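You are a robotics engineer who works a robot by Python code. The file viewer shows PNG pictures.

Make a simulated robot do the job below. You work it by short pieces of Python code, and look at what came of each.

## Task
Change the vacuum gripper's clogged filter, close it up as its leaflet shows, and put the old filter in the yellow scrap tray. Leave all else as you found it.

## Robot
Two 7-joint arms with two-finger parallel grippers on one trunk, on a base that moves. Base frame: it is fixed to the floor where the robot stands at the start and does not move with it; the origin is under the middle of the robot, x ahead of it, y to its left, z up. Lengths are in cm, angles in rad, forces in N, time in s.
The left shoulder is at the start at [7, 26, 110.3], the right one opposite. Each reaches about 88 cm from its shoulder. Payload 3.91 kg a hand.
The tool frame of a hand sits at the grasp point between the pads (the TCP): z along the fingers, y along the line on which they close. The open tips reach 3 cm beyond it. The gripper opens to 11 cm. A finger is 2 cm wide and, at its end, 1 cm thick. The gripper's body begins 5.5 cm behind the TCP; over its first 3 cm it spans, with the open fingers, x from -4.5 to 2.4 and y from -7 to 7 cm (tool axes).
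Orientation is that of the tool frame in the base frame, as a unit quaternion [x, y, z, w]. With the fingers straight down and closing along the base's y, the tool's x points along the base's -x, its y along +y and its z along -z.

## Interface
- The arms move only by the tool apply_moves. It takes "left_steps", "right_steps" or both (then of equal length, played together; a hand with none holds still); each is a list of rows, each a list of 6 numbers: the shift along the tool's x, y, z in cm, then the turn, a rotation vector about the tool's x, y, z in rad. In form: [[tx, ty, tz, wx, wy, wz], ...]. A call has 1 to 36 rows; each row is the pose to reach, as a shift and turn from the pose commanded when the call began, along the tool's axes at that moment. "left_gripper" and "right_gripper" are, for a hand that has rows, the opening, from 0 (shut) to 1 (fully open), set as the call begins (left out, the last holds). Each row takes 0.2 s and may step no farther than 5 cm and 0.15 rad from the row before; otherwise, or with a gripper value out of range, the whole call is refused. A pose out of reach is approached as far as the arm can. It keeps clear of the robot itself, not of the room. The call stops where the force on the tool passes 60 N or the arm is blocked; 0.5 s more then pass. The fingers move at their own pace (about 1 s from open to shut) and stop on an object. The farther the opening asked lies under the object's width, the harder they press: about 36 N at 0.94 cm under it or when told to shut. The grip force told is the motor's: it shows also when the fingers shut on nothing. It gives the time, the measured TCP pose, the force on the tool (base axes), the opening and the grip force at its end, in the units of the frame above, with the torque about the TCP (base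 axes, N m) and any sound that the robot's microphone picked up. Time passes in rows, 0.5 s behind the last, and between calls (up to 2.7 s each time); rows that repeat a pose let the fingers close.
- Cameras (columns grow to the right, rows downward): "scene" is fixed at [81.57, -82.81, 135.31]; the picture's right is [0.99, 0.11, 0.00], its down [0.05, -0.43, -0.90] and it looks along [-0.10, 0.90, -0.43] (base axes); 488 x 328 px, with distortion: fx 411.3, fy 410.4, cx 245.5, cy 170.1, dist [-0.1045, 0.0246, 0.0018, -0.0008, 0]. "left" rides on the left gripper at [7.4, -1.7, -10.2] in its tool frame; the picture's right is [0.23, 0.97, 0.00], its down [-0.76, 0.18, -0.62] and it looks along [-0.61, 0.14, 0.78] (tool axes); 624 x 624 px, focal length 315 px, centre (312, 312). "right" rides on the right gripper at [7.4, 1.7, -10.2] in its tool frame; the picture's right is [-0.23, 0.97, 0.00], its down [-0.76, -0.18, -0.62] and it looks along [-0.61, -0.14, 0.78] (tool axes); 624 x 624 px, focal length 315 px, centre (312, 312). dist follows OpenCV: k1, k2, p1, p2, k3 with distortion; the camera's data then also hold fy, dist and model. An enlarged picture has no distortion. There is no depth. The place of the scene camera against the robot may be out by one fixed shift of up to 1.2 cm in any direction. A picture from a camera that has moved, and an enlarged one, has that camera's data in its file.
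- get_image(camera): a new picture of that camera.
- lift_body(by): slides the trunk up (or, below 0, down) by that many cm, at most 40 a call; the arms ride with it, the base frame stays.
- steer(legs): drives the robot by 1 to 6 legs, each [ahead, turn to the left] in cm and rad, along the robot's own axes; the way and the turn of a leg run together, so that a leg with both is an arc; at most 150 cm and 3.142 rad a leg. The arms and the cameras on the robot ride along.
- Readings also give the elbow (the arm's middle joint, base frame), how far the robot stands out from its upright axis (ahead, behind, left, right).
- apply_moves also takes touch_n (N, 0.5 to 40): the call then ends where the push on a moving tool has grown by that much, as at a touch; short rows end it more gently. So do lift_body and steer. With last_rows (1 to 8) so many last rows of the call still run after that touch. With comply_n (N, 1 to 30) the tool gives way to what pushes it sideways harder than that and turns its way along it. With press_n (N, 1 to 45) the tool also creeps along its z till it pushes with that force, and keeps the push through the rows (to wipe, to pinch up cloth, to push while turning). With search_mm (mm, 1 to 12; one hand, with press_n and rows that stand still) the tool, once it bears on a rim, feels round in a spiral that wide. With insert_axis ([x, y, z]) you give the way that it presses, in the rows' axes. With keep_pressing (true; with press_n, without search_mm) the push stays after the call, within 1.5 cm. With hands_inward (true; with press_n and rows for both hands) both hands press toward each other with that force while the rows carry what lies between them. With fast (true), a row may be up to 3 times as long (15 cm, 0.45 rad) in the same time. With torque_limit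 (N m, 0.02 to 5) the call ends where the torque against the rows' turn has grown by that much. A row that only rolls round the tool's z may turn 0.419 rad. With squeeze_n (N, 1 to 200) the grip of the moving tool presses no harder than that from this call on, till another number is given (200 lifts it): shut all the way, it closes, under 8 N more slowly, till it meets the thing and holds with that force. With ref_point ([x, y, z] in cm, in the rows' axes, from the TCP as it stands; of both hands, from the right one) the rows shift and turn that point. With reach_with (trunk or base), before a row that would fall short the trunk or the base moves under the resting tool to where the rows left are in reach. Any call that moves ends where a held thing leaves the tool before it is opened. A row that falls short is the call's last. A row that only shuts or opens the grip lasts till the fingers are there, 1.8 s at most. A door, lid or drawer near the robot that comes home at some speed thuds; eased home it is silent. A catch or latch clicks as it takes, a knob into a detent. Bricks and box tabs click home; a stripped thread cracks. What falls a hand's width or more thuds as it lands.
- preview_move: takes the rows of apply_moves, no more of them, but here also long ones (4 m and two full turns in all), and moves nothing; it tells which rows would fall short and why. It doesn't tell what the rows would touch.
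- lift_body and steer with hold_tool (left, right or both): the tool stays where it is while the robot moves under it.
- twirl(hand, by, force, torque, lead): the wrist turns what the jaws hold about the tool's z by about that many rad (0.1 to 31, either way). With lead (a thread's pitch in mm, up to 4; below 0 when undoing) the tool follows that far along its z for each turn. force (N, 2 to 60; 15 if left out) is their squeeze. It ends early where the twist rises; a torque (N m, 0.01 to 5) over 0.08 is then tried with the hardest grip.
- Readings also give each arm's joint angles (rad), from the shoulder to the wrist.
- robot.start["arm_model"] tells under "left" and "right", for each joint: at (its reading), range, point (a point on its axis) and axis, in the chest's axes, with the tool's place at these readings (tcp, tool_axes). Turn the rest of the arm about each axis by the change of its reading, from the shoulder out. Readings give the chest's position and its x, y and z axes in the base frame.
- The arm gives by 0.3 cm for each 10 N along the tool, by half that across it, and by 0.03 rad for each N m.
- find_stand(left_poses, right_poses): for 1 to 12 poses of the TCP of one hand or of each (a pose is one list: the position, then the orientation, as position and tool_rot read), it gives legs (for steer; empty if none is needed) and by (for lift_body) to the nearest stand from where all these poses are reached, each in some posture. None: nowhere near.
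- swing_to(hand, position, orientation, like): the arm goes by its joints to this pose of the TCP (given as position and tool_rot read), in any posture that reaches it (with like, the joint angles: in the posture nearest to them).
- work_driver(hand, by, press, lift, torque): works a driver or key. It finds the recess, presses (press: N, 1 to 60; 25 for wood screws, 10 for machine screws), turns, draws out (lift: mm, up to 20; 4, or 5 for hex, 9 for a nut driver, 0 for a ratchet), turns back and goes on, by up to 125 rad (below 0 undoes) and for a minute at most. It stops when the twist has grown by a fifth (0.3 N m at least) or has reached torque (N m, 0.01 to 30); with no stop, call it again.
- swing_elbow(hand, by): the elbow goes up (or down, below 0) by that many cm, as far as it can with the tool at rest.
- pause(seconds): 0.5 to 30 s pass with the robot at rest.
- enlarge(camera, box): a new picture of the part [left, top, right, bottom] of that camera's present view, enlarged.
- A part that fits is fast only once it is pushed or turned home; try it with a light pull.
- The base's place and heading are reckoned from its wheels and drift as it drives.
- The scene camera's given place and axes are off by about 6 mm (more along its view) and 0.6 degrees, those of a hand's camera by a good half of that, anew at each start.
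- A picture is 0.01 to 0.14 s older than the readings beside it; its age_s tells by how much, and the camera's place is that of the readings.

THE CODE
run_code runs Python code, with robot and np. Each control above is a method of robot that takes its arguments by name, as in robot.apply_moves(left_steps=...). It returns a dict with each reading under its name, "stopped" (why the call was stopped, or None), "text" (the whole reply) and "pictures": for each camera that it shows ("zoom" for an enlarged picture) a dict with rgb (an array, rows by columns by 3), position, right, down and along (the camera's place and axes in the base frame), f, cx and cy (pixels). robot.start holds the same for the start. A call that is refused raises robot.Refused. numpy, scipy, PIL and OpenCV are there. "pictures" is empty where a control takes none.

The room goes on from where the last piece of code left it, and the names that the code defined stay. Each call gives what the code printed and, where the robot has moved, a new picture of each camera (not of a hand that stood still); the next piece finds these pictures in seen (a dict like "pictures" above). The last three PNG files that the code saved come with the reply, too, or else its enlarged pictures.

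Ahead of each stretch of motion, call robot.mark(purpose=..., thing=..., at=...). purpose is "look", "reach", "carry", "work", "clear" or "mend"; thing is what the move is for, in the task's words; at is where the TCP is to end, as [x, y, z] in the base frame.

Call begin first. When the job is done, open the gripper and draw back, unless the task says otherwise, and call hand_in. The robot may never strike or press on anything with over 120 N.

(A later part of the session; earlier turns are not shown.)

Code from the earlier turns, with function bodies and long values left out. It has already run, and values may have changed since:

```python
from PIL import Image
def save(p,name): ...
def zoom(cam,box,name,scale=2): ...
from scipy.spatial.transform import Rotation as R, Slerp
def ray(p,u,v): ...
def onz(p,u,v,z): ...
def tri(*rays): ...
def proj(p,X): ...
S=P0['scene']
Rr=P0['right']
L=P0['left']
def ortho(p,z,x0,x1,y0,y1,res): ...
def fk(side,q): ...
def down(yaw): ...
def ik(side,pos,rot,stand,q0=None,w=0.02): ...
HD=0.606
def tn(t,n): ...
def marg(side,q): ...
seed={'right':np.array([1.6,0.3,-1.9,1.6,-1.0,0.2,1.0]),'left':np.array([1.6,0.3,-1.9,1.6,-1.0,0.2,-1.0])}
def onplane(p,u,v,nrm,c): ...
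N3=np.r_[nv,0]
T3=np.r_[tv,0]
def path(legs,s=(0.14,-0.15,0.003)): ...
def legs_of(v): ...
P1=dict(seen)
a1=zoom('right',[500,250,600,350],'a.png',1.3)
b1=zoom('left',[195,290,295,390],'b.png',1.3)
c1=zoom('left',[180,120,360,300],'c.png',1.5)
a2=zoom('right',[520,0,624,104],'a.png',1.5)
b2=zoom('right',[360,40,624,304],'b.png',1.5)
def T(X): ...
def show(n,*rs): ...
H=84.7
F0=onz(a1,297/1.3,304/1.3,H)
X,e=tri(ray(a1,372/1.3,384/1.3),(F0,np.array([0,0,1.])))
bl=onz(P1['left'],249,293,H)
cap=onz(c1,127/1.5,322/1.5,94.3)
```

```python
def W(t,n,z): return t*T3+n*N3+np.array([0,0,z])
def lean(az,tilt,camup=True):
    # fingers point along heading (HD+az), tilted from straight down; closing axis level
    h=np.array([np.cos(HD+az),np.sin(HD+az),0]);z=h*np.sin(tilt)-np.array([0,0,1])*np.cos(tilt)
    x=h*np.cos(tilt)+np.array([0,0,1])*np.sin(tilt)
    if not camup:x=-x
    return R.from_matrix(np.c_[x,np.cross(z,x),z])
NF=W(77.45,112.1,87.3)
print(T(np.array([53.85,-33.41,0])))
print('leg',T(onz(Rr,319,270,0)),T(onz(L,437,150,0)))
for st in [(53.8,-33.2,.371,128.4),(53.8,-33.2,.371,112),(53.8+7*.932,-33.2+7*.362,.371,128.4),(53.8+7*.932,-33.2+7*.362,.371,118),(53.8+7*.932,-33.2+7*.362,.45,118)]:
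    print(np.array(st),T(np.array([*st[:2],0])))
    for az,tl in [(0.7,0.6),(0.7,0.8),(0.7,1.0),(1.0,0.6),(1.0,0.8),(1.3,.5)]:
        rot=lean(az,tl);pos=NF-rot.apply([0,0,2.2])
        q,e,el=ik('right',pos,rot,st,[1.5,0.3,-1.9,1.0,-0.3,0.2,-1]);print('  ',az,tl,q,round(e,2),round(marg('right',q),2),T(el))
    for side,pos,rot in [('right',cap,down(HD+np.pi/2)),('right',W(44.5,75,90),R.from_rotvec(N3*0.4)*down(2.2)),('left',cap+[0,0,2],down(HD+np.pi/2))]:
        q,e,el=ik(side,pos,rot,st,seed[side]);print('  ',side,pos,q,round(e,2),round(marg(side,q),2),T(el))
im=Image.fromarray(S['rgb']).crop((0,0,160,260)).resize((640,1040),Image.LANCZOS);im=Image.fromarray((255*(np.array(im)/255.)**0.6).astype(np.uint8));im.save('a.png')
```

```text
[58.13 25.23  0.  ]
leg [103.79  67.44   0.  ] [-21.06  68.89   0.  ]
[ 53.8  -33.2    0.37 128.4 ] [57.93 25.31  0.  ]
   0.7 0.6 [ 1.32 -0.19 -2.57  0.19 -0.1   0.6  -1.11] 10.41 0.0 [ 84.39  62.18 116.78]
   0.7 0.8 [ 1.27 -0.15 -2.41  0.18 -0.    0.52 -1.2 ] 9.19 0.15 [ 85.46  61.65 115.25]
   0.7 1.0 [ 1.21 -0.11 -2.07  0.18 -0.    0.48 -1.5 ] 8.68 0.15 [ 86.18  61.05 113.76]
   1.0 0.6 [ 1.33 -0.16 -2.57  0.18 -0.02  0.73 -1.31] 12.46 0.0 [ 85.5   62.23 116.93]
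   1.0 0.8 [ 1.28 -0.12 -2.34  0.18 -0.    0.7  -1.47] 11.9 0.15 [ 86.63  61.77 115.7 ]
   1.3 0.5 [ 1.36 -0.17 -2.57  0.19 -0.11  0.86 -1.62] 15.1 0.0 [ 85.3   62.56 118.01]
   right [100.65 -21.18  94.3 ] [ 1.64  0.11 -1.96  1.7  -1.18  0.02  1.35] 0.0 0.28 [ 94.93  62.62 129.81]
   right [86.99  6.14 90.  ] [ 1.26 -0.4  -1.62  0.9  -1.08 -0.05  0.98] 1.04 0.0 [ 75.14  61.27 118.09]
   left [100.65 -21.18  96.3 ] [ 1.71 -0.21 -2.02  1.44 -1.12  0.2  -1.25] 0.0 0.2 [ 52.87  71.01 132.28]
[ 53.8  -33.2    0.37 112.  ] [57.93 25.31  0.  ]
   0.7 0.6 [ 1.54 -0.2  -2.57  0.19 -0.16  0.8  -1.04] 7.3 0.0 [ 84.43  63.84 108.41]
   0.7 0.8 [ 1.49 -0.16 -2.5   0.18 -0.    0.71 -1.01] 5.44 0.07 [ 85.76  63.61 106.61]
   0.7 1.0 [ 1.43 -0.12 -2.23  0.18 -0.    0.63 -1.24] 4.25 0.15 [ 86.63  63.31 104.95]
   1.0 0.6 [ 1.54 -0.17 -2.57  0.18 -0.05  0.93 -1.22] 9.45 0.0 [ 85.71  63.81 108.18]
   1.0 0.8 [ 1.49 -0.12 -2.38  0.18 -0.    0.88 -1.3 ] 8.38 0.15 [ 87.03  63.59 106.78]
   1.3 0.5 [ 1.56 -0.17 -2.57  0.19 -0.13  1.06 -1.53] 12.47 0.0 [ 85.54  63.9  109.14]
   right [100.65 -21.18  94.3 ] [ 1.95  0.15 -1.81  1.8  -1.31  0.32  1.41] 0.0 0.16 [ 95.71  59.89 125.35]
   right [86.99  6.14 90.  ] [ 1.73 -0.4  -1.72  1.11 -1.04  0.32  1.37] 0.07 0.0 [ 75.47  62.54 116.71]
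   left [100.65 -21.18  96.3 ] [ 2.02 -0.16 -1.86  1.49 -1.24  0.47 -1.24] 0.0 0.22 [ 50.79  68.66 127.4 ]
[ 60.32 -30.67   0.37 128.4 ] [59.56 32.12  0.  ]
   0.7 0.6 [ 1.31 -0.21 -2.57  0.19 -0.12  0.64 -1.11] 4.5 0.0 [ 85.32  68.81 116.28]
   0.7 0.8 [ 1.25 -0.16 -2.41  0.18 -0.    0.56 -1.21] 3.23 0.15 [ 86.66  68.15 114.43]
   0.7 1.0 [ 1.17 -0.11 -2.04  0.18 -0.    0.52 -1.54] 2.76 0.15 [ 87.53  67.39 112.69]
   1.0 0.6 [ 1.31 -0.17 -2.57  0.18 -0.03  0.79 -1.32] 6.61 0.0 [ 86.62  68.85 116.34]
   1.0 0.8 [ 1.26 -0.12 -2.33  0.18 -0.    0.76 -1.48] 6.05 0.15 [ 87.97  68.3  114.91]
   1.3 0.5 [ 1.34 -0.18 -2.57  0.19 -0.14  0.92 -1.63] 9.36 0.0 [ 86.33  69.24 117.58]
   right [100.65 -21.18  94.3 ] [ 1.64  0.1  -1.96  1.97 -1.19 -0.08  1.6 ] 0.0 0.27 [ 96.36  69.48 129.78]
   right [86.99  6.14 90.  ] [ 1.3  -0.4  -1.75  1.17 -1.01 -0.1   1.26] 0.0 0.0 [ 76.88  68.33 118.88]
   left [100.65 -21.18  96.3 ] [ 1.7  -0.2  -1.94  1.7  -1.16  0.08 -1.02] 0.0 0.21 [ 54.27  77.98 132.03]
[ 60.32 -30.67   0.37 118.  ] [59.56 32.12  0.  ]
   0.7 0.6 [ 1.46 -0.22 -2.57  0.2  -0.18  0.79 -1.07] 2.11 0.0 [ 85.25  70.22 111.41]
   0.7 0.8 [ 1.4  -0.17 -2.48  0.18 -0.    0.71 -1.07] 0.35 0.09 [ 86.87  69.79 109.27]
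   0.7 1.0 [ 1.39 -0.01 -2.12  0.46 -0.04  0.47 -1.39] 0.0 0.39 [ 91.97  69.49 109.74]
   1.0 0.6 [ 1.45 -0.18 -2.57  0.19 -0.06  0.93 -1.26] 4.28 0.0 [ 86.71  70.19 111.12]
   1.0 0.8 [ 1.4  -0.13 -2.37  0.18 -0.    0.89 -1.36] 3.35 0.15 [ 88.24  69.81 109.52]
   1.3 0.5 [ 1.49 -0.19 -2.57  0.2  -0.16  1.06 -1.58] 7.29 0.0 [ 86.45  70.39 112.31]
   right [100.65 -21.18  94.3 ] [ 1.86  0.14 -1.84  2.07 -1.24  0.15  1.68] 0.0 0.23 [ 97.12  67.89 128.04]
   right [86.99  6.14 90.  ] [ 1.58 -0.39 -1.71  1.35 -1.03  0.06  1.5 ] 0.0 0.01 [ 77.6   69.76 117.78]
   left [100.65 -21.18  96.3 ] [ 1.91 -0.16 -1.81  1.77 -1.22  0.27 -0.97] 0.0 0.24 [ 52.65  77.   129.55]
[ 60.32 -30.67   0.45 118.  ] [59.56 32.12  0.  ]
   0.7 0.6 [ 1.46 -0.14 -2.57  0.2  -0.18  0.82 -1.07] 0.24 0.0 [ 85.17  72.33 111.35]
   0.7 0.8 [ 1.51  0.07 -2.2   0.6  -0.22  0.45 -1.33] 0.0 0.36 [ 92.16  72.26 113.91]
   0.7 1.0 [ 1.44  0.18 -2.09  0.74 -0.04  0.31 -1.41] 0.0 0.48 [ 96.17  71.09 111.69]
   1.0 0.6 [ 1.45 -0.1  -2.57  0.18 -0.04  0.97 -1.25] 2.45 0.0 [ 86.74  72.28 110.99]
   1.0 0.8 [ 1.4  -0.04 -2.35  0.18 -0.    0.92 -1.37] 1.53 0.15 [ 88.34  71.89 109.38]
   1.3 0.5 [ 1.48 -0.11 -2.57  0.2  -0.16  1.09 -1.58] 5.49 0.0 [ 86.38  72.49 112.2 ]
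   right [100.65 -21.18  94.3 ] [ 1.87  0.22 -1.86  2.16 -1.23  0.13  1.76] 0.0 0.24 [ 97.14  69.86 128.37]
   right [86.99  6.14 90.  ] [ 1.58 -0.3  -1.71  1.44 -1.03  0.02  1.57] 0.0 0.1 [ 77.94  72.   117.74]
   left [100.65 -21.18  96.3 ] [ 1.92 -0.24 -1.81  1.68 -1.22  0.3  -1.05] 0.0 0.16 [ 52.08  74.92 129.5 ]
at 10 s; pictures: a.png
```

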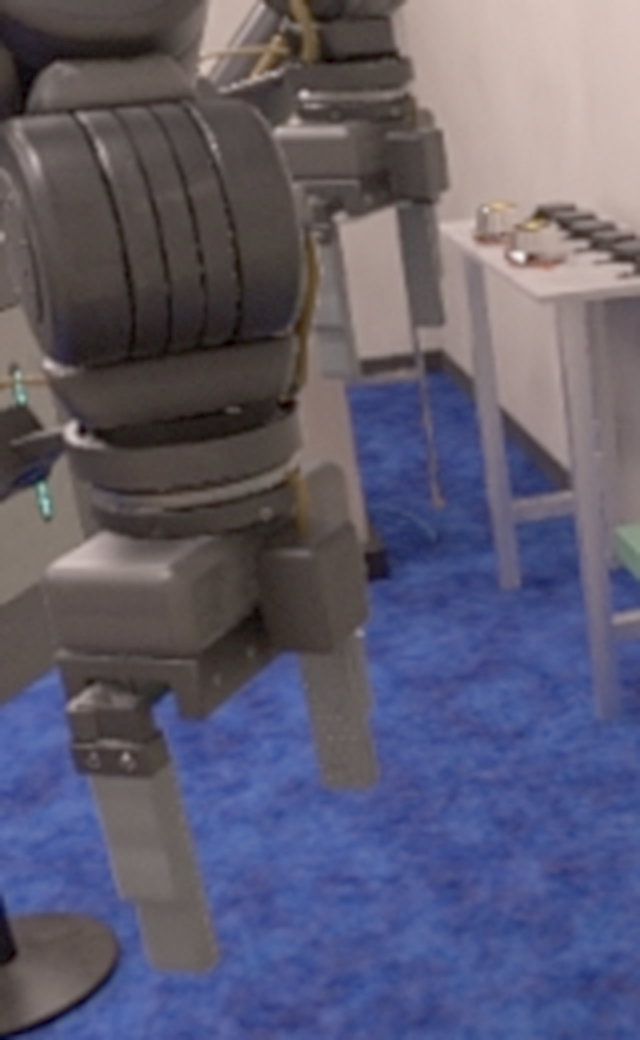

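```python
show('shelf corner L',ray(L,466,180),ray(S,191,249))
show('shelf corner R',ray(Rr,327,311),(onz(Rr,322,272,0),np.array([0,0,1.])))
for z in (20,25): print('shelf edge',T(onz(L,466,180,z)),T(onz(L,200,270,z)),T(onz(Rr,327,311,z)),T(onz(Rr,623,68,z)))
print('base front',[onz(P1['left'],317,47,z)-[53.85,-33.41,0] for z in (5,20,30)])
print('chest box',[T(onplane(P1['scene'],193,232,T3,t)) for t in (68,72,76)])
for t,n,h,z in [(59.3,34,.52,118),(59.3,34,.52,122),(63,33.5,.6,120),(64,33.5,.64,120),(64,33.5,.64,128.4),(66,33.5,.7,128.4)]:
    st=(*tn(t,n),h,z);print((t,n),np.array(st))
    for az,tl in [(0.8,0.6),(0.8,0.75),(0.8,0.9)]:
        rot=lean(az,tl);pos=NF-rot.apply([0,0,2.2])
        q,e,el=ik('right',pos,rot,st,[1.5,0.3,-1.9,1.0,-0.3,0.2,-1]);print('  ',az,tl,q,round(e,2),round(marg('right',q),2),T(el))
    for side,pos,rot in [('right',cap,down(HD+np.pi/2)),('right',cap-lean(.8,.75).apply([0,0,2.2]),lean(.8,.75)),('right',cap-lean(1.57,.75).apply([0,0,2.2]),lean(1.57,.75)),('right',W(45.5,75,90),R.from_rotvec(N3*0.4)*down(2.2)),('left',cap+[0,0,2],down(HD+np.pi/2))]:
        q,e,el=ik(side,pos,rot,st,seed[side]);print('  ',side,pos,q,round(e,2),round(marg(side,q),2),T(el))
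```

```text
shelf corner L [45.16 54.68 31.82] tnz [-19.22  68.27  31.82] [1.33 1.33]
shelf corner R [115.91 -45.25  27.48] tnz [103.22  69.49  27.48] [0.59 0.59]
shelf edge [-23.31  74.87  20.  ] [75.38 71.91 20.  ] [106.86  74.2   20.  ] [ 2.98 75.27 20.  ]
shelf edge [-21.64  72.69  25.  ] [72.38 69.87 25.  ] [104.14  71.33  25.  ] [ 5.54 72.35 25.  ]
base front [array([21.82, 16.88,  5.  ]), array([22.27, 16.95, 20.  ]), array([22.56, 16.99, 30.  ])]
chest box [array([ 68.  ,  36.78, 101.95]), array([ 72.  ,  35.33, 104.82]), array([ 76.  ,  33.88, 107.69])]
(59.3, 34) [ 61.72 -29.37   0.52 118.  ]
   0.8 0.6 [ 1.61  0.12 -2.31  0.7  -0.36  0.55 -1.35] 0.0 0.25 [ 91.47  76.26 117.45]
   0.8 0.75 [ 1.58  0.24 -2.2   0.85 -0.26  0.41 -1.41] 0.0 0.37 [ 95.54  75.39 116.49]
   0.8 0.9 [ 1.52  0.32 -2.12  0.93 -0.12  0.33 -1.46] 0.0 0.44 [ 98.43  74.36 114.58]
   right [100.65 -21.18  94.3 ] [ 1.9   0.29 -1.89  2.31 -1.2   0.09  1.9 ] 0.0 0.21 [ 96.65  73.34 129.19]
   right [100.4  -22.66  95.91] [ 2.05  0.57 -2.57  2.51 -0.09 -0.63 -1.18] 4.16 0.0 [107.4   67.18 130.87]
   right [101.5  -22.42  95.91] [ 1.6   0.92 -1.73  2.34 -0.73  0.1  -1.8 ] 0.0 0.17 [116.07  61.64 118.36]
   right [87.56  5.32 90.  ] [ 1.58 -0.18 -1.7   1.63 -1.04 -0.06  1.69] 0.0 0.22 [ 79.04  76.08 117.77]
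   left [100.65 -21.18  96.3 ] [ 1.93 -0.33 -1.78  1.65 -1.21  0.31 -1.06] 0.0 0.07 [ 51.98  74.58 129.47]
(59.3, 34) [ 61.72 -29.37   0.52 122.  ]
   0.8 0.6 [ 1.52  0.09 -2.34  0.6  -0.3   0.57 -1.35] 0.0 0.22 [ 90.25  76.22 118.08]
   0.8 0.75 [ 1.5   0.21 -2.21  0.75 -0.21  0.43 -1.42] 0.0 0.35 [ 94.3   75.43 117.34]
   0.8 0.9 [ 1.44  0.29 -2.14  0.83 -0.07  0.35 -1.47] 0.0 0.43 [ 97.05  74.39 115.49]
   right [100.65 -21.18  94.3 ] [ 1.81  0.27 -1.94  2.28 -1.19 -0.02  1.88] 0.0 0.24 [ 96.17  74.44 129.65]
   right [100.4  -22.66  95.91] [ 1.87  0.61 -2.56  2.51 -0.   -0.77 -1.36] 2.68 0.0 [108.62  68.29 128.87]
   right [101.5  -22.42  95.91] [ 1.53  0.9  -1.81  2.3  -0.67  0.04 -1.9 ] 0.0 0.21 [115.75  62.   120.35]
   right [87.56  5.32 90.  ] [ 1.49 -0.19 -1.75  1.59 -1.01 -0.12  1.63] 0.0 0.21 [ 78.89  75.9  118.66]
   left [100.65 -21.18  96.3 ] [ 1.84 -0.35 -1.84  1.63 -1.19  0.23 -1.06] 0.0 0.05 [ 52.58  75.17 130.48]
(63, 33.5) [ 63.42 -32.7    0.6  120.  ]
   0.8 0.6 [ 1.6   0.2  -2.26  0.81 -0.39  0.43 -1.35] 0.0 0.31 [ 94.45  77.89 119.01]
   0.8 0.75 [ 1.56  0.31 -2.17  0.94 -0.26  0.3  -1.4 ] 0.0 0.39 [ 98.29  77.08 117.77]
   0.8 0.9 [ 1.5   0.39 -2.12  1.01 -0.11  0.22 -1.45] 0.0 0.45 [101.02  76.1  115.76]
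   right [100.65 -21.18  94.3 ] [ 1.86  0.25 -1.91  2.3  -1.19  0.03  2.01] 0.0 0.21 [ 95.82  76.44 129.54]
   right [100.4  -22.66  95.91] [ 1.95  0.49 -2.57  2.51 -0.05 -0.8  -1.12] 4.6 0.0 [105.52  72.93 130.33]
   right [101.5  -22.42  95.91] [ 1.52  0.91 -1.71  2.38 -0.72 -0.04 -1.75] 0.0 0.13 [117.17  65.76 118.3 ]
   right [87.56  5.32 90.  ] [ 1.53 -0.19 -1.72  1.56 -1.03 -0.1   1.7 ] 0.0 0.21 [ 78.92  76.87 118.13]
   left [100.65 -21.18  96.3 ] [ 1.89 -0.33 -1.81  1.69 -1.19  0.26 -1.11] 0.0 0.07 [ 52.22  73.88 130.24]
(64, 33.5) [ 63.99 -33.52   0.64 120.  ]
   0.8 0.6 [ 1.61  0.26 -2.24  0.89 -0.41  0.37 -1.35] 0.0 0.33 [ 95.97  78.81 119.58]
   0.8 0.75 [ 1.57  0.37 -2.16  1.01 -0.27  0.24 -1.39] 0.0 0.4 [ 99.65  77.97 118.19]
   0.8 0.9 [ 1.51  0.44 -2.11  1.08 -0.12  0.17 -1.44] 0.0 0.45 [102.3   76.98 116.11]
   right [100.65 -21.18  94.3 ] [ 1.86  0.26 -1.92  2.33 -1.18  0.03  2.06] 0.0 0.19 [ 95.38  77.63 129.7 ]
   right [100.4  -22.66  95.91] [ 1.94  0.49 -2.57  2.51 -0.06 -0.82 -1.09] 5.35 0.0 [104.86  74.72 130.01]
   right [101.5  -22.42  95.91] [ 1.5   0.93 -1.69  2.42 -0.73 -0.08 -1.72] 0.0 0.09 [117.46  67.22 117.87]
   right [87.56  5.32 90.  ] [ 1.53 -0.18 -1.72  1.57 -1.03 -0.11  1.72] 0.0 0.22 [ 78.84  77.68 118.12]
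   left [100.65 -21.18  96.3 ] [ 1.89 -0.34 -1.81  1.68 -1.19  0.26 -1.13] 0.0 0.06 [ 52.14  73.18 130.31]
(64, 33.5) [ 63.99 -33.52   0.64 128.4 ]
   0.8 0.6 [ 1.43  0.18 -2.28  0.67 -0.29  0.41 -1.37] 0.0 0.28 [ 93.06  78.46 121.06]
   0.8 0.75 [ 1.39  0.28 -2.19  0.79 -0.16  0.3  -1.42] 0.0 0.37 [ 96.68  77.72 119.98]
   0.8 0.9 [ 1.33  0.35 -2.13  0.84  0.    0.24 -1.47] 0.0 0.43 [ 99.01  76.67 117.98]
   right [100.65 -21.18  94.3 ] [ 1.65  0.24 -2.01  2.22 -1.19 -0.19  1.97] 0.0 0.28 [ 94.56  78.98 130.07]
   right [100.4  -22.66  95.91] [ 1.39  0.73 -2.26  2.51 -0.   -1.08 -1.61] 0.76 0.0 [112.1   71.15 121.03]
   right [101.5  -22.42  95.91] [ 1.36  0.9  -1.88  2.29 -0.54 -0.17 -1.98] 0.0 0.23 [116.64  67.43 122.19]
   right [87.56  5.32 90.  ] [ 1.36 -0.19 -1.81  1.44 -0.94 -0.2   1.57] 0.0 0.21 [ 78.55  76.68 120.12]
   left [100.65 -21.18  96.3 ] [ 1.72 -0.38 -1.94  1.62 -1.14  0.12 -1.18] 0.0 0.02 [ 53.3   74.01 132.27]
(66, 33.5) [ 65.13 -35.17   0.7  128.4 ]
   0.8 0.6 [ 1.45  0.27 -2.24  0.81 -0.31  0.31 -1.36] 0.0 0.32 [ 95.58  80.07 122.09]
   0.8 0.75 [ 1.41  0.36 -2.18  0.91 -0.16  0.21 -1.41] 0.0 0.39 [ 98.94  79.27 120.75]
   0.8 0.9 [ 1.34  0.43 -2.13  0.95  0.01  0.15 -1.47] 0.0 0.44 [101.18  78.21 118.67]
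   right [100.65 -21.18  94.3 ] [ 1.65  0.23 -2.01  2.25 -1.18 -0.2   2.05] 0.0 0.27 [ 93.73  80.74 130.09]
   right [100.4  -22.66  95.91] [ 1.31  0.74 -2.19  2.51 -0.   -1.15 -1.62] 1.51 0.0 [111.99  73.21 118.88]
   right [101.5  -22.42  95.91] [ 1.32  0.92 -1.84  2.33 -0.55 -0.25 -1.94] 0.0 0.18 [117.17  69.69 121.3 ]
   right [87.56  5.32 90.  ] [ 1.36 -0.17 -1.8   1.44 -0.94 -0.22  1.6 ] 0.0 0.23 [ 78.48  77.67 120.08]
   left [100.65 -21.18  96.3 ] [ 1.72 -0.39 -1.94  1.63 -1.13  0.12 -1.22] 0.0 0.01 [ 53.24  73.14 132.4 ]
at 10 s; pictures: none, as the robot has not moved
```

```python
robot.mark(purpose='reach',thing="vacuum gripper's filter cap and the new filter",at=[125,-36,119])
r=robot.steer(legs=[[9.7,0.115]]);print(r['stopped'])
r=robot.lift_body(by=-7);print(r['text']);last=r
print(T(np.array(r['chest position'])))
```

```text
None
clock: 13.5
left_position: [91.82, -4.32, 126.5]
left_tool_rot: [-0.241, 0.971, 0.0, 0.0]
left_ft_force: [-1.3, -0.4, 0.3]
left_ft_torque: [-0.04, 0.01, 0.01]
left_finger_gap: 11.01
left_grasp_force: 0.0
left_joint angles: [2.438, 0.255, -1.576, 1.913, -1.464, 0.862, -3.007]
left_elbow: [74.97, 14.13, 149.82]
right_position: [125.25, -36.36, 119.15]
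right_tool_rot: [-0.241, 0.971, 0.001, 0.001]
right_ft_force: [0.1, 0.1, 0.6]
right_ft_torque: [0.02, -0.01, 0.01]
right_finger_gap: 11.01
right_grasp_force: 0.1
right_joint angles: [2.417, 0.611, -2.232, 1.595, -1.468, 0.658, 2.358]
right_elbow: [110.26, -55.66, 144.45]
trunk travel left (down, up): [-72.3, 21.7]
robot x, y, heading: [62.03, -29.22, 0.483]
stands out: [57.7, 28.4, 38.0, 54.1]
chest position: [62.44, -29.34, 121.31]
chest axes: [[0.8842, 0.4671, 0.0005], [-0.4671, 0.8842, 0.0], [-0.0005, -0.0003, 1.0]]
[ 59.68  34.61 121.31]
at 13 s; pictures: scene, right, left
```

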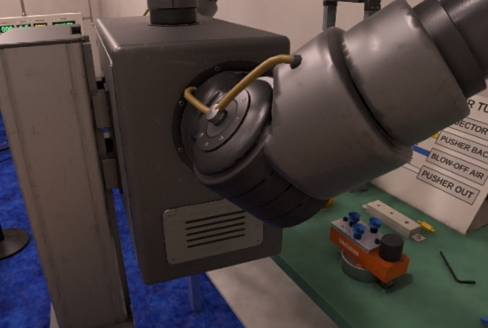

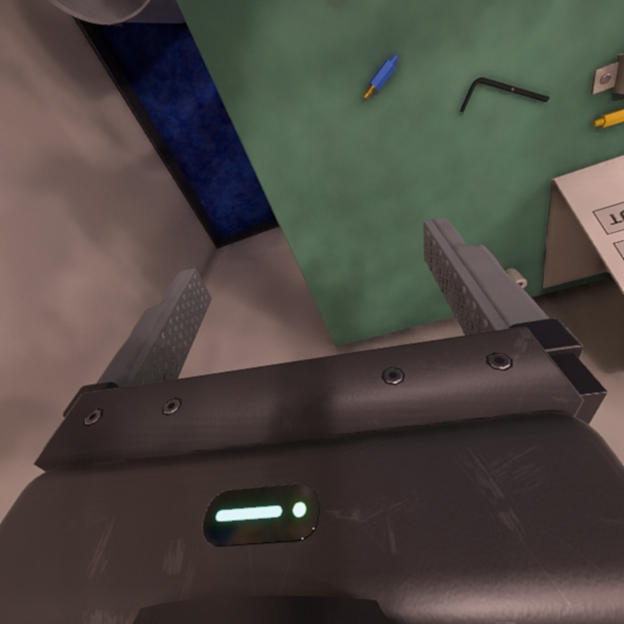

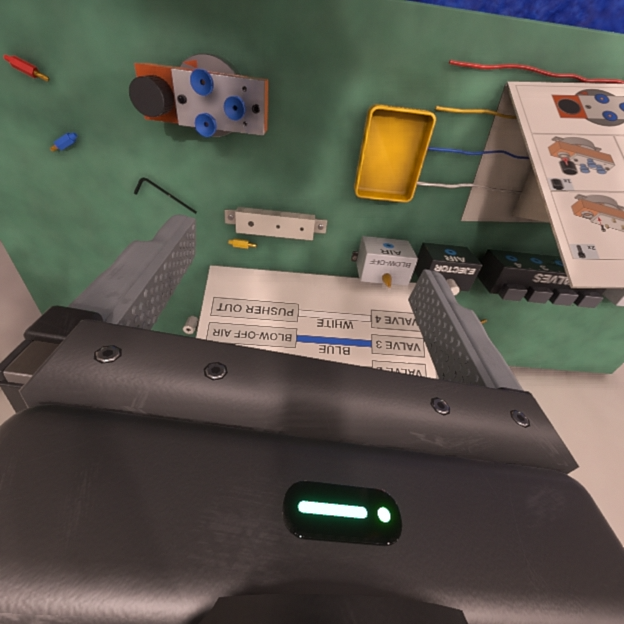

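```python
P2=dict(seen)
l2=zoom('left',[120,30,280,190],'a.png',1.5)
l2f=robot.enlarge(camera='left',box=[150,260,254,364])['pictures']['zoom']
r2f=robot.enlarge(camera='right',box=[470,220,574,324])['pictures']['zoom']
def meas(side,r=None):
    r=r or last
    return np.array(r[side+'_position'],float),R.from_quat(r[side+'_tool_rot'])
cmd={s:meas(s) for s in ('left','right')}
def sync(side): cmd[side]=meas(side)
def dense(p0,R0,wps,blend):
    P=[p0]+[np.array(w[0],float) for w in wps];Q=[R0]
    for w in wps:Q.append(w[1] if w[1] is not None else Q[-1])
    ps=[p0];qs=[R0.as_quat()]
    for i in range(len(P)-1):
        d=(Q[i+1]*Q[i].inv()).as_rotvec()
        n=max(2,int(max(np.linalg.norm(P[i+1]-P[i]),np.linalg.norm(d)*28)/0.05))
        for k in range(1,n+1):
            ps.append(P[i]+(P[i+1]-P[i])*k/n);q=(R.from_rotvec(d*k/n)*Q[i]).as_quat()
            qs.append(q if q@qs[-1]>0 else -q)
    A=np.c_[np.array(ps),np.array(qs)];m=int(blend/0.05)
    if m>0 and len(wps)>1:
        B=A.copy();C=np.vstack([np.zeros(7),np.cumsum(A,0)])
        for i in range(len(A)):
            k=min(m,i,len(A)-1-i);B[i]=(C[i+k+1]-C[i-k])/(2*k+1)
        A=B
    return A
def nrows(A,v,w):
    dp=np.linalg.norm(np.diff(A[:,:3],axis=0),axis=1);Q=R.from_quat(A[:,3:]);da=(Q[1:]*Q[:-1].inv()).magnitude()
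    s=np.r_[0,np.cumsum(np.maximum(dp/v,da/w)+1e-9)]
    return s,int(np.ceil(s[-1]+1.5))
def sample(A,s,n):
    wv=np.minimum(1,np.minimum(np.arange(1,n+1),np.arange(n,0,-1))/2.4);u=np.cumsum(wv)/wv.sum()*s[-1]
    B=np.stack([np.interp(u,s,A[:,j]) for j in range(7)],1)
    return [(b[:3],R.from_quat(b[3:])) for b in B]
def rows_of(side,poses):
    p0,R0=cmd[side]
    return [[float(x) for x in np.r_[R0.inv().apply(p-p0),(R0.inv()*Q).as_rotvec()]] for p,Q in poses]
def brief(r,sides):
    print('t',r['clock'],'stopped:',r['stopped'])
    for s in sides:
        p,Q=meas(s,r);print(s,'tnz',T(p),'err',p-cmd[s][0],'rot err',np.round((Q*cmd[s][1].inv()).as_rotvec()*1000),'F',r[s+'_ft_force'],'M',r[s+'_ft_torque'],'gap',r[s+'_finger_gap'],'grip',r[s+'_grasp_force'],'q',r[s+'_joint angles'],'elbow',T(np.array(r[s+'_elbow'])))
    for l in r['text'].split('\n'):
        if not l.startswith(('left_','right_','clock','trunk','robot x','stands','chest axes')):print(l)
def go(left=None,right=None,v=4.0,w=0.14,blend=3,hold=0,preview=False,**kw):
    global last
    W_={k:x for k,x in (('left',left),('right',right)) if x is not None}
    D={k:dense(*cmd[k],x,blend) for k,x in W_.items()};SN={k:nrows(D[k],v,w) for k in D}
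    n=max(x[1] for x in SN.values());PS={k:sample(D[k],SN[k][0],n) for k in D}
    for k in PS:PS[k]+=[PS[k][-1]]*hold
    args={k+'_steps':rows_of(k,PS[k]) for k in PS}
    if preview:
        print(n,'rows',robot.preview_move(**args)['text']);return PS
    r=robot.apply_moves(**args,**kw);last=r
    for k in PS:cmd[k]=PS[k][-1]
    brief(r,PS)
    if r['stopped']:
        for k in PS:sync(k)
    return r
def grip(side,g,**kw):
    global last
    r=robot.apply_moves(**{side+'_steps':[[0]*6],side+'_gripper':g},**kw);last=r;brief(r,[side]);return r
cap=onz(P2['left'],148,96,94.3);print(T(cap))
YR=HD+np.pi/2
_=go(right=[(np.r_[cap[:2],104],down(YR))],preview=True)
```

```text
[74.66 70.57 94.3 ]
14 rows every row is in reach
at 13 s; pictures: scene, a.png
```

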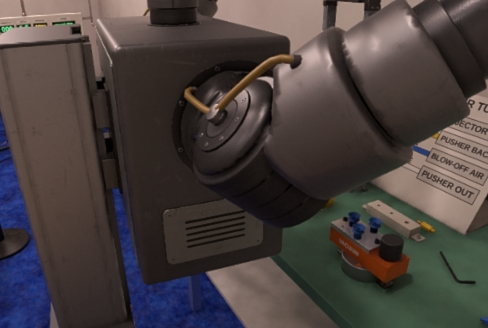

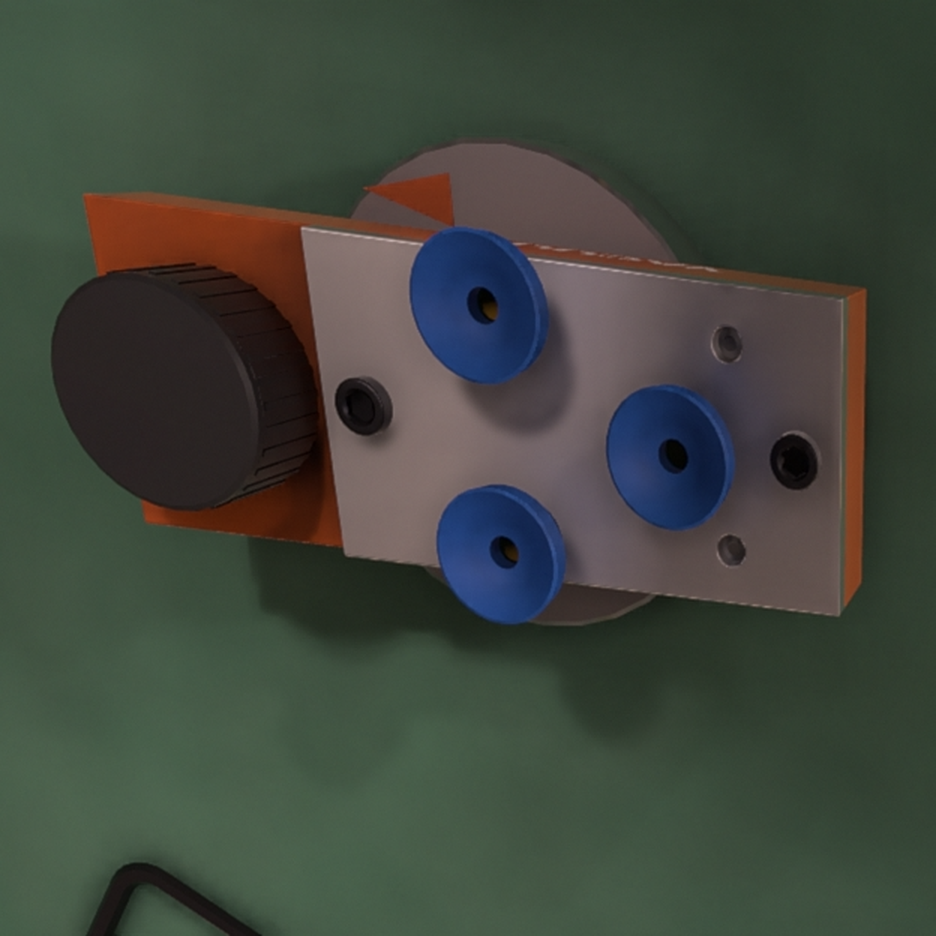

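```python
robot.mark(purpose='reach',thing="filter cap",at=[float(cap[0]),float(cap[1]),95.8])
r=go(right=[(np.r_[cap[:2],102],down(YR))],right_gripper=0.55)
```

```text
t 16.8 stopped: None
right tnz [ 74.4   70.6  102.04] err [-0.12  0.23  0.04] rot err [-4.  2. -2.] F [0.6, -0.2, 0.5] M [0.03, 0.0, 0.0] gap 6.02 grip 0.0 q [2.115, 0.22, -1.974, 2.299, -1.023, 0.229, 1.915] elbow [ 95.48  70.24 139.73]
right joints allow a turn about the tool's z of: [1.047, -4.887]
chest position: [62.43, -29.22, 121.22]
at 17 s; pictures: scene, right
```

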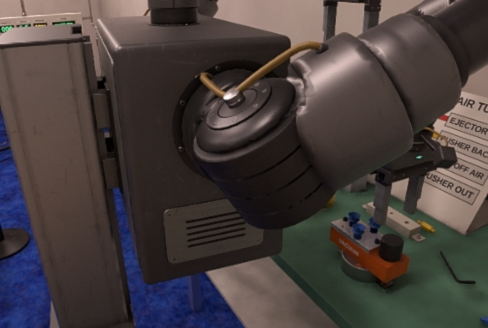

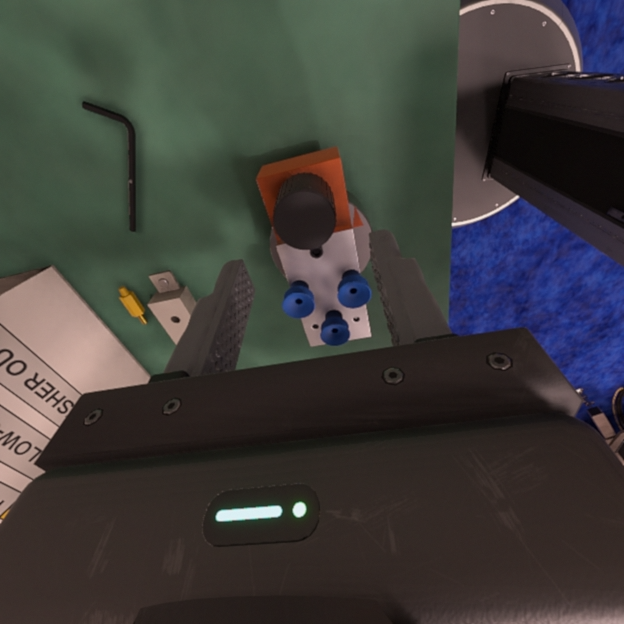

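```python
def zoomg(cam,box,name,scale=1.6,g=0.7):
    p=robot.enlarge(camera=cam,box=box)['pictures']['zoom']
    im=Image.fromarray((255*(p['rgb']/255.)**g).astype(np.uint8)); im=im.resize((int(round(im.width*scale)),int(round(im.height*scale))),Image.LANCZOS); im.save(name)
    p['s']=im.width/p['rgb'].shape[1]
    if cam!='scene':p['tcp']=meas(cam);p['gap']=last[cam+'_finger_gap']
    return p
P3=dict(seen)
r3=zoomg('right',[245,140,375,270],'a.png')
r3f=zoomg('right',[200,190,440,430],'b.png')
l3=zoomg('left',[120,30,280,190],'c.png')
for p in (P3['right'],r3):
    tp,tq=meas('right');print(tq.inv().apply(p['position']-tp),[tq.inv().apply(p[k]).round(4).tolist() for k in ('right','down','along')],p['f'],p['cx'],p['cy'])
```

```text
[  7.53   1.5  -10.19] [[-0.228, 0.9737, 0.0006], [-0.7632, -0.1781, -0.6211], [-0.6047, -0.142, 0.7838]] 315.4 312.0 312.0
[  7.53   1.5  -10.19] [[-0.228, 0.9737, 0.0006], [-0.7632, -0.1781, -0.6211], [-0.6047, -0.142, 0.7838]] 1513.8 321.6 825.6
at 17 s; pictures: a.png, b.png, c.png
```

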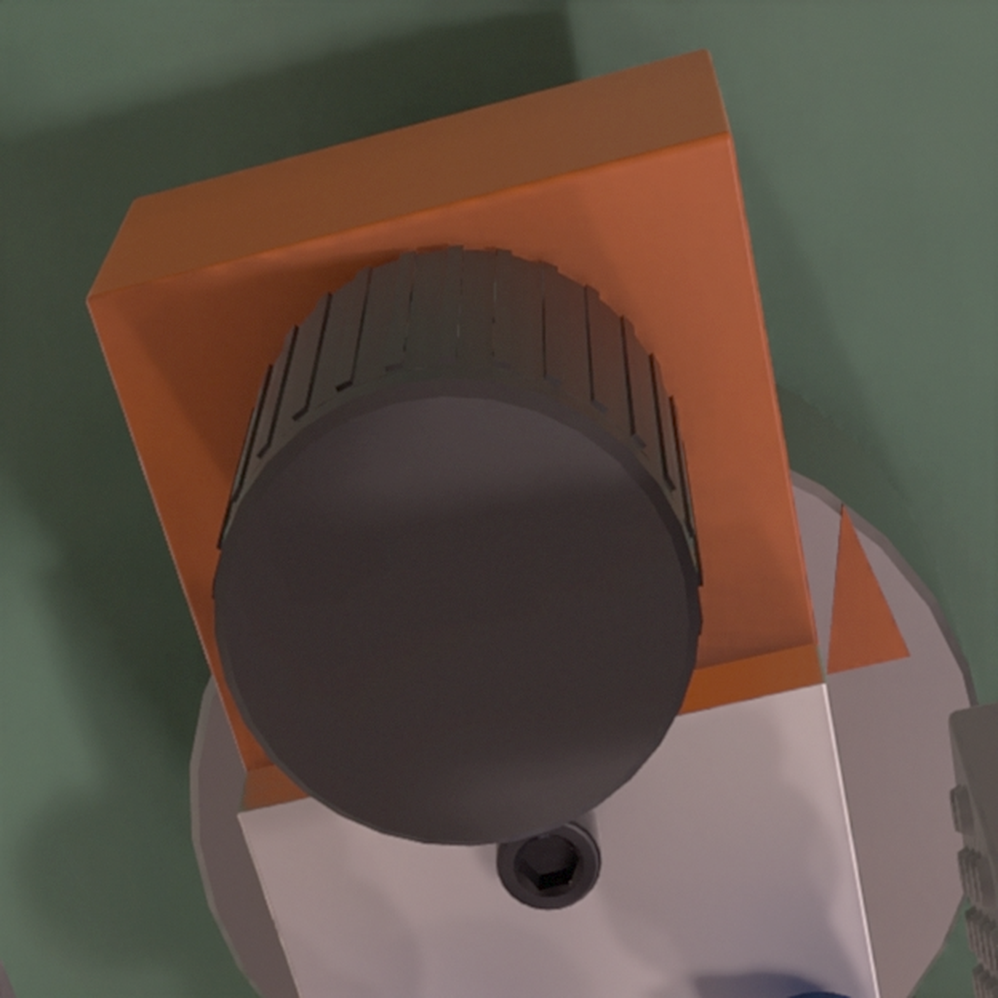

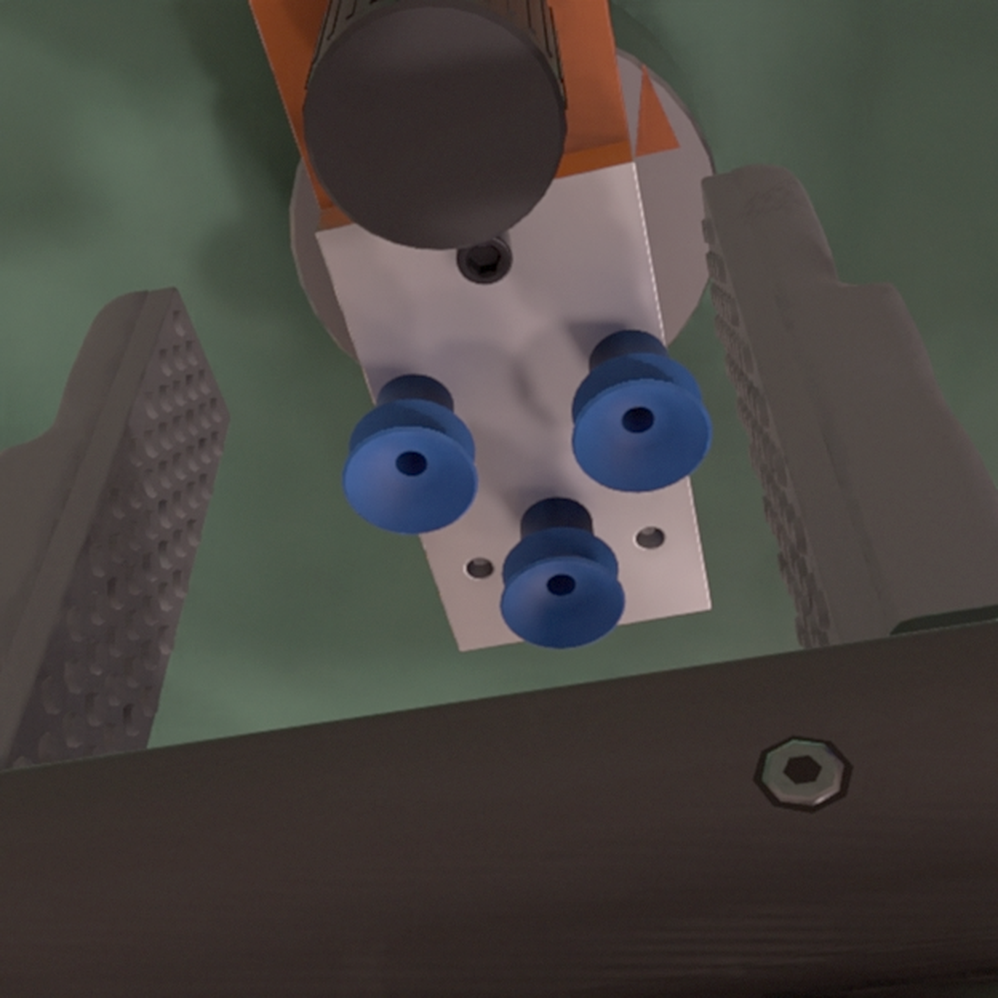

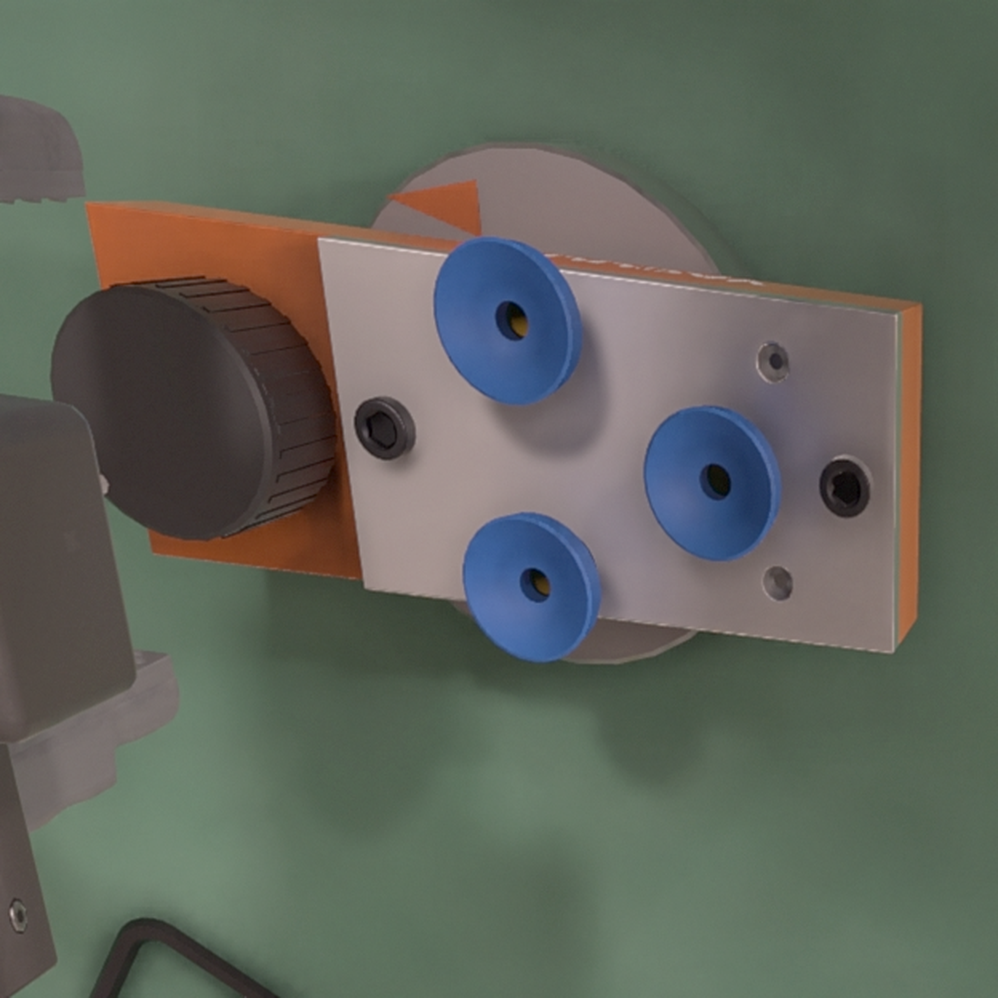

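```python
def zr_(p,u,v): return ray(p,(u+.5)/p['s']-.5,(v+.5)/p['s']-.5)
def zz(p,u,v,z): return onz(p,(u+.5)/p['s']-.5,(v+.5)/p['s']-.5,z)
def zp(p,X): return (proj(p,X)+.5)*p['s']-.5
def circ(p,pts,z):
    X=np.array([T(zz(p,u,v,z))[:2] for u,v in pts]);A=np.c_[2*X,np.ones(len(X))];s=np.linalg.lstsq(A,(X**2).sum(1),rcond=None)[0]
    rad=np.sqrt(s[2]+s[:2]@s[:2]);return s[:2],round(float(rad),3),round(float(np.std(np.linalg.norm(X-s[:2],axis=1))),3)
print(l2['position'],l3['position'],l2['along'].tolist(),l3['along'].tolist(),last['left_position'])
for n,a,b in [('body near',(731,134),(85,204)),('body far',(88,299),(151,553)),('plate near',(825,683),(318,238)),('plate far',(238,814),(364,589)),('screw',(548,866),(381,429)),('tri',(843,506),(387,197))]:
    show(n,zr_(r3,*a),zr_(l3,*b))
show('plate end near',zr_(r3f,711,608),zr_(l3,896,315));show('plate end far',zr_(r3f,460,651),zr_(l3,893,652))
capr=[(455,396),(560,417),(640,480),(685,580),(678,690),(610,790),(470,845),(330,808),(250,720),(226,620),(260,500),(350,420)]
capl=[(135,288),(200,318),(250,390),(262,460),(235,525),(185,538),(120,500),(52,390),(75,310)]
for z in (94,94.3,94.6): print(z,circ(r3,capr,z),circ(l3,capl,z))
for z in (90.4,90.7,91): print(z,T(zz(r3,731,134,z)),T(zz(r3,88,299,z)),T(zz(l3,85,204,z)),T(zz(l3,151,553,z)))
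CM={'right':np.array([7.4,1.7,-10.2]),'left':np.array([7.4,-1.7,-10.2])}
def camrot(side):
    s=1 if side=='right' else -1;a=np.arctan2(0.229,0.9734)*s;b=np.arctan2(.6215,.7834)
    rt=np.array([-np.sin(a),np.cos(a),0]);h=np.array([-np.cos(a),-np.sin(a),0])
    return np.c_[rt,h*np.cos(b)-np.array([0,0,np.sin(b)]),h*np.sin(b)+np.array([0,0,np.cos(b)])]
def tcp_cam(side,p):
    Q=R.from_matrix(np.c_[p['right'],p['down'],p['along']]@camrot(side).T);return p['position']-Q.apply(CM[side]),Q
def intool(side,p,u,v,axis,val):
    tp,tq=tcp_cam(side,p);o,d=zr_(p,u,v);o=tq.inv().apply(o-tp);d=tq.inv().apply(d);return o+d*(val-o[axis])/d[axis]
print('tcp',T(tcp_cam('right',r3)[0]),(tcp_cam('right',r3)[1]*cmd['right'][1].inv()).as_rotvec()*1000)
for uv in [(176,288),(231,420),(702,179)]: print(intool('right',r3f,*uv,2,3.0))
```

```text
[ 86.19  -9.44 136.81] [ 86.24  -9.26 136.67] [0.4703, 0.4099, -0.7815] [0.4703, 0.4093, -0.7818] [91.95, -4.26, 126.42]
body near [ 99.94 -24.42  90.66] tnz [76.99 68.23 90.66] [0.19 0.19]
body far [104.47 -21.27  90.81] tnz [76.99 73.75 90.81] [0.19 0.19]
plate near [ 97.38 -20.74  91.55] tnz [72.52 68.23 91.55] [0.19 0.19]
plate far [101.93 -17.61  91.66] tnz [72.54 73.75 91.66] [0.17 0.17]
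screw [ 99.14 -18.43  92.17] tnz [71.62 70.99 92.17] [0.2 0.2]
tri [ 96.89 -21.08  87.42] tnz [72.51 67.63 87.42] [0.18 0.18]
plate end near [ 91.41 -12.2   91.48] tnz [62.09 68.18 91.48] [0.17 0.17]
plate end far [95.96 -9.04 91.48] tnz [62.09 73.73 91.48] [0.16 0.16]
94 (array([74.68, 71.24]), 1.824, 0.011) (array([74.93, 70.8 ]), 1.819, 0.05)
94.3 (array([74.8 , 71.21]), 1.794, 0.011) (array([74.8 , 70.77]), 1.807, 0.049)
94.6 (array([74.92, 71.17]), 1.764, 0.01) (array([74.67, 70.73]), 1.794, 0.049)
90.4 [76.91 68.41 90.4 ] [76.9  74.03 90.4 ] [77.13 68.06 90.4 ] [77.14 73.63 90.4 ]
90.7 [76.98 68.42 90.7 ] [76.97 73.96 90.7 ] [77.   68.05 90.7 ] [77.   73.58 90.7 ]
91 [77.05 68.43 91.  ] [77.04 73.9  91.  ] [76.87 68.03 91.  ] [76.87 73.52 91.  ]
tcp [ 74.53  70.8  102.03] [-3.82  1.06 -0.68]
[ 1.05 -3.17  3.  ]
[-0.81 -3.18  3.  ]
[1.   2.79 3.  ]
at 17 s; pictures: none, as the robot has not moved
```

```python
c=cmd['right'][0]+W(0.17,0.22,0);c[2]=95.7
r=go(right=[(c,None)],v=2.5)
r4=zoomg('right',[200,190,440,430],'a.png')
s4=zoomg('scene',[350,200,440,290],'b.png',2)
```

```text
t 18.3 stopped: None
right tnz [74.88 70.86 95.54] err [ 0.08 -0.01 -0.16] rot err [-4.  2. -3.] F [0.1, 0.3, 0.0] M [0.0, 0.01, 0.04] gap 6.02 grip 0.2 q [1.969, 0.183, -2.065, 2.271, -1.011, 0.054, 1.887] elbow [ 94.59  73.31 134.51]
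right joints allow a turn about the tool's z of: [1.047, -4.887]
chest position: [62.44, -29.24, 121.17]
at 18 s; pictures: scene, right, a.png, b.png
```

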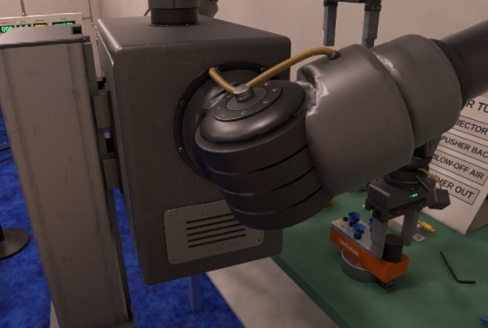

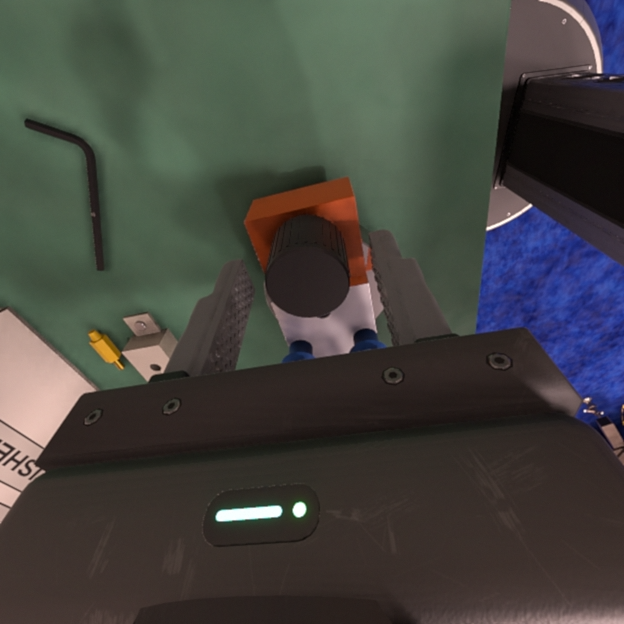

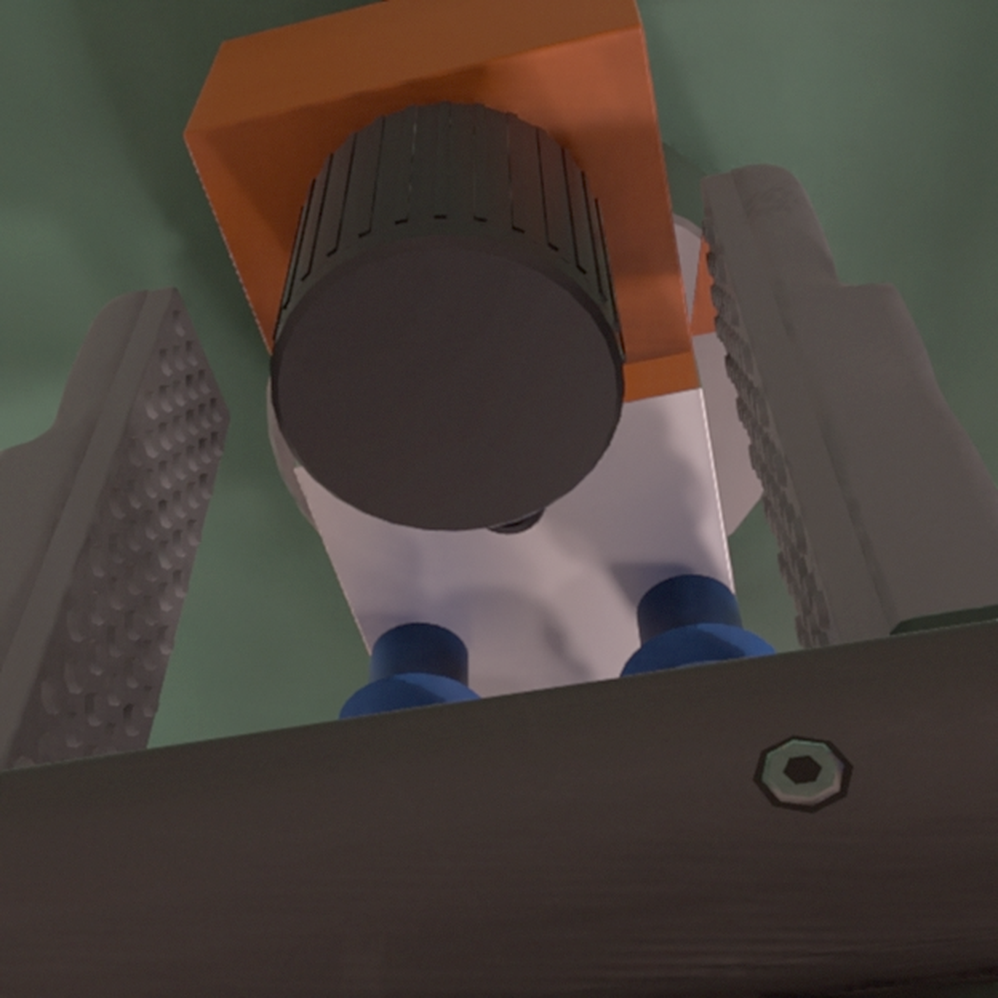

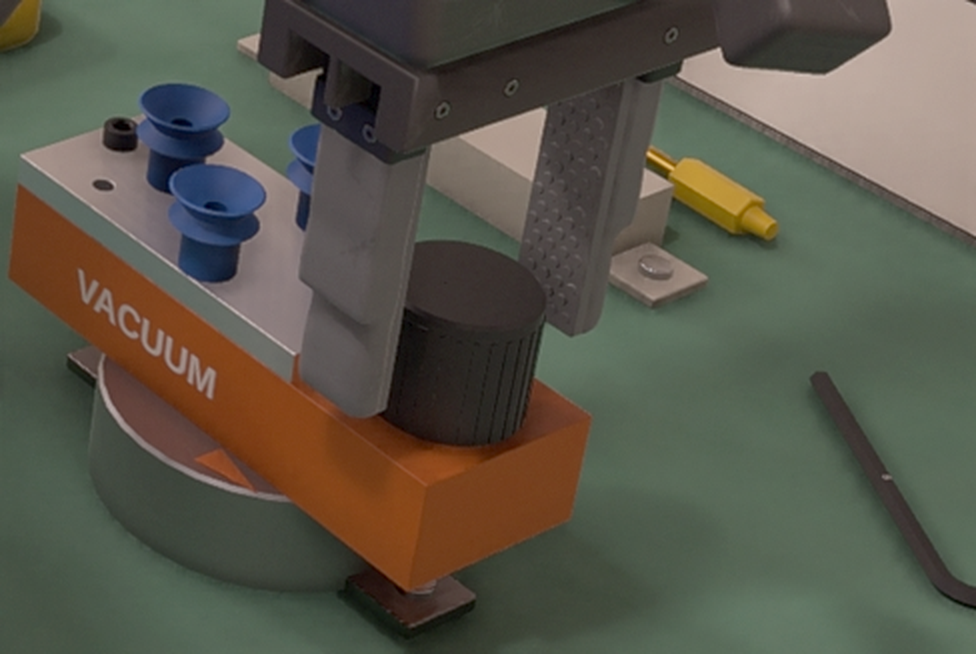

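```python
cap4=[(445,236),(530,256),(590,312),(614,390),(590,468),(530,514),(450,530),(360,508),(300,455),(279,385),(305,305),(365,255)]
tp,tq=tcp_cam('right',r4);print('tcp',T(tp),'cmd',T(cmd['right'][0]))
for z in (94,94.3,94.6): print(z,circ(r4,cap4,z))
for z in (90.4,90.7,91): print(z,T(zz(r4,641,27,z)),T(zz(r4,185,134,z)))
for z in (91.3,91.6): print(z,T(zz(r4,700,389,z)),T(zz(r4,294,470,z)))
# scene against hand camera
show('body near',zr_(r4,641,27),zr_(s4,428,487));show('body far',zr_(r4,185,134),zr_(s4,591,416));show('plate near',zr_(r4,700,389),zr_(s4,296,353))
show('far tip',zr_(r4,176,288),zr_(s4,568,337));print(T(tp+tq.apply([1,-3.01,3])))
for n,X in dict(bn=W(76.99,68.23,90.7),bf=W(76.99,73.75,90.7),pn=W(72.52,68.23,91.55),tip=tp+tq.apply([1,-3.01,3]),tip2=tp+tq.apply([1,3.01,3])).items(): print(n,zp(s4,X))
```

```text
tcp [74.75 70.9  95.61] cmd [74.83 70.79 95.7 ]
94 (array([74.56, 71.18]), 1.844, 0.032)
94.3 (array([74.76, 71.13]), 1.797, 0.031)
94.6 (array([74.95, 71.08]), 1.751, 0.03)
90.4 [76.71 68.36 90.4 ] [76.72 73.98 90.4 ]
90.7 [76.81 68.38 90.7 ] [76.83 73.89 90.7 ]
91 [76.92 68.4  91.  ] [76.93 73.8  91.  ]
91.3 [72.16 68.37 91.3 ] [72.14 73.98 91.3 ]
91.6 [72.37 68.38 91.6 ] [72.35 73.88 91.6 ]
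body near [100.   -24.1   89.43] tnz [76.77 68.46 89.43] [0.4 0.4]
body far [104.87 -20.47  89.05] tnz [76.56 74.54 89.05] [0.34 0.34]
plate near [ 97.36 -20.38  90.62] tnz [72.2  68.42 90.62] [0.43 0.43]
far tip [104.39 -19.12  90.54] tnz [75.17 74.92 90.54] [0.35 0.35]
[75.75 73.9  92.6 ]
bn [421.36 442.75]
bf [580.84 375.55]
pn [293.51 317.45]
tip [558.82 286.01]
tip2 [383.81 355.04]
at 18 s; pictures: none, as the robot has not moved
```

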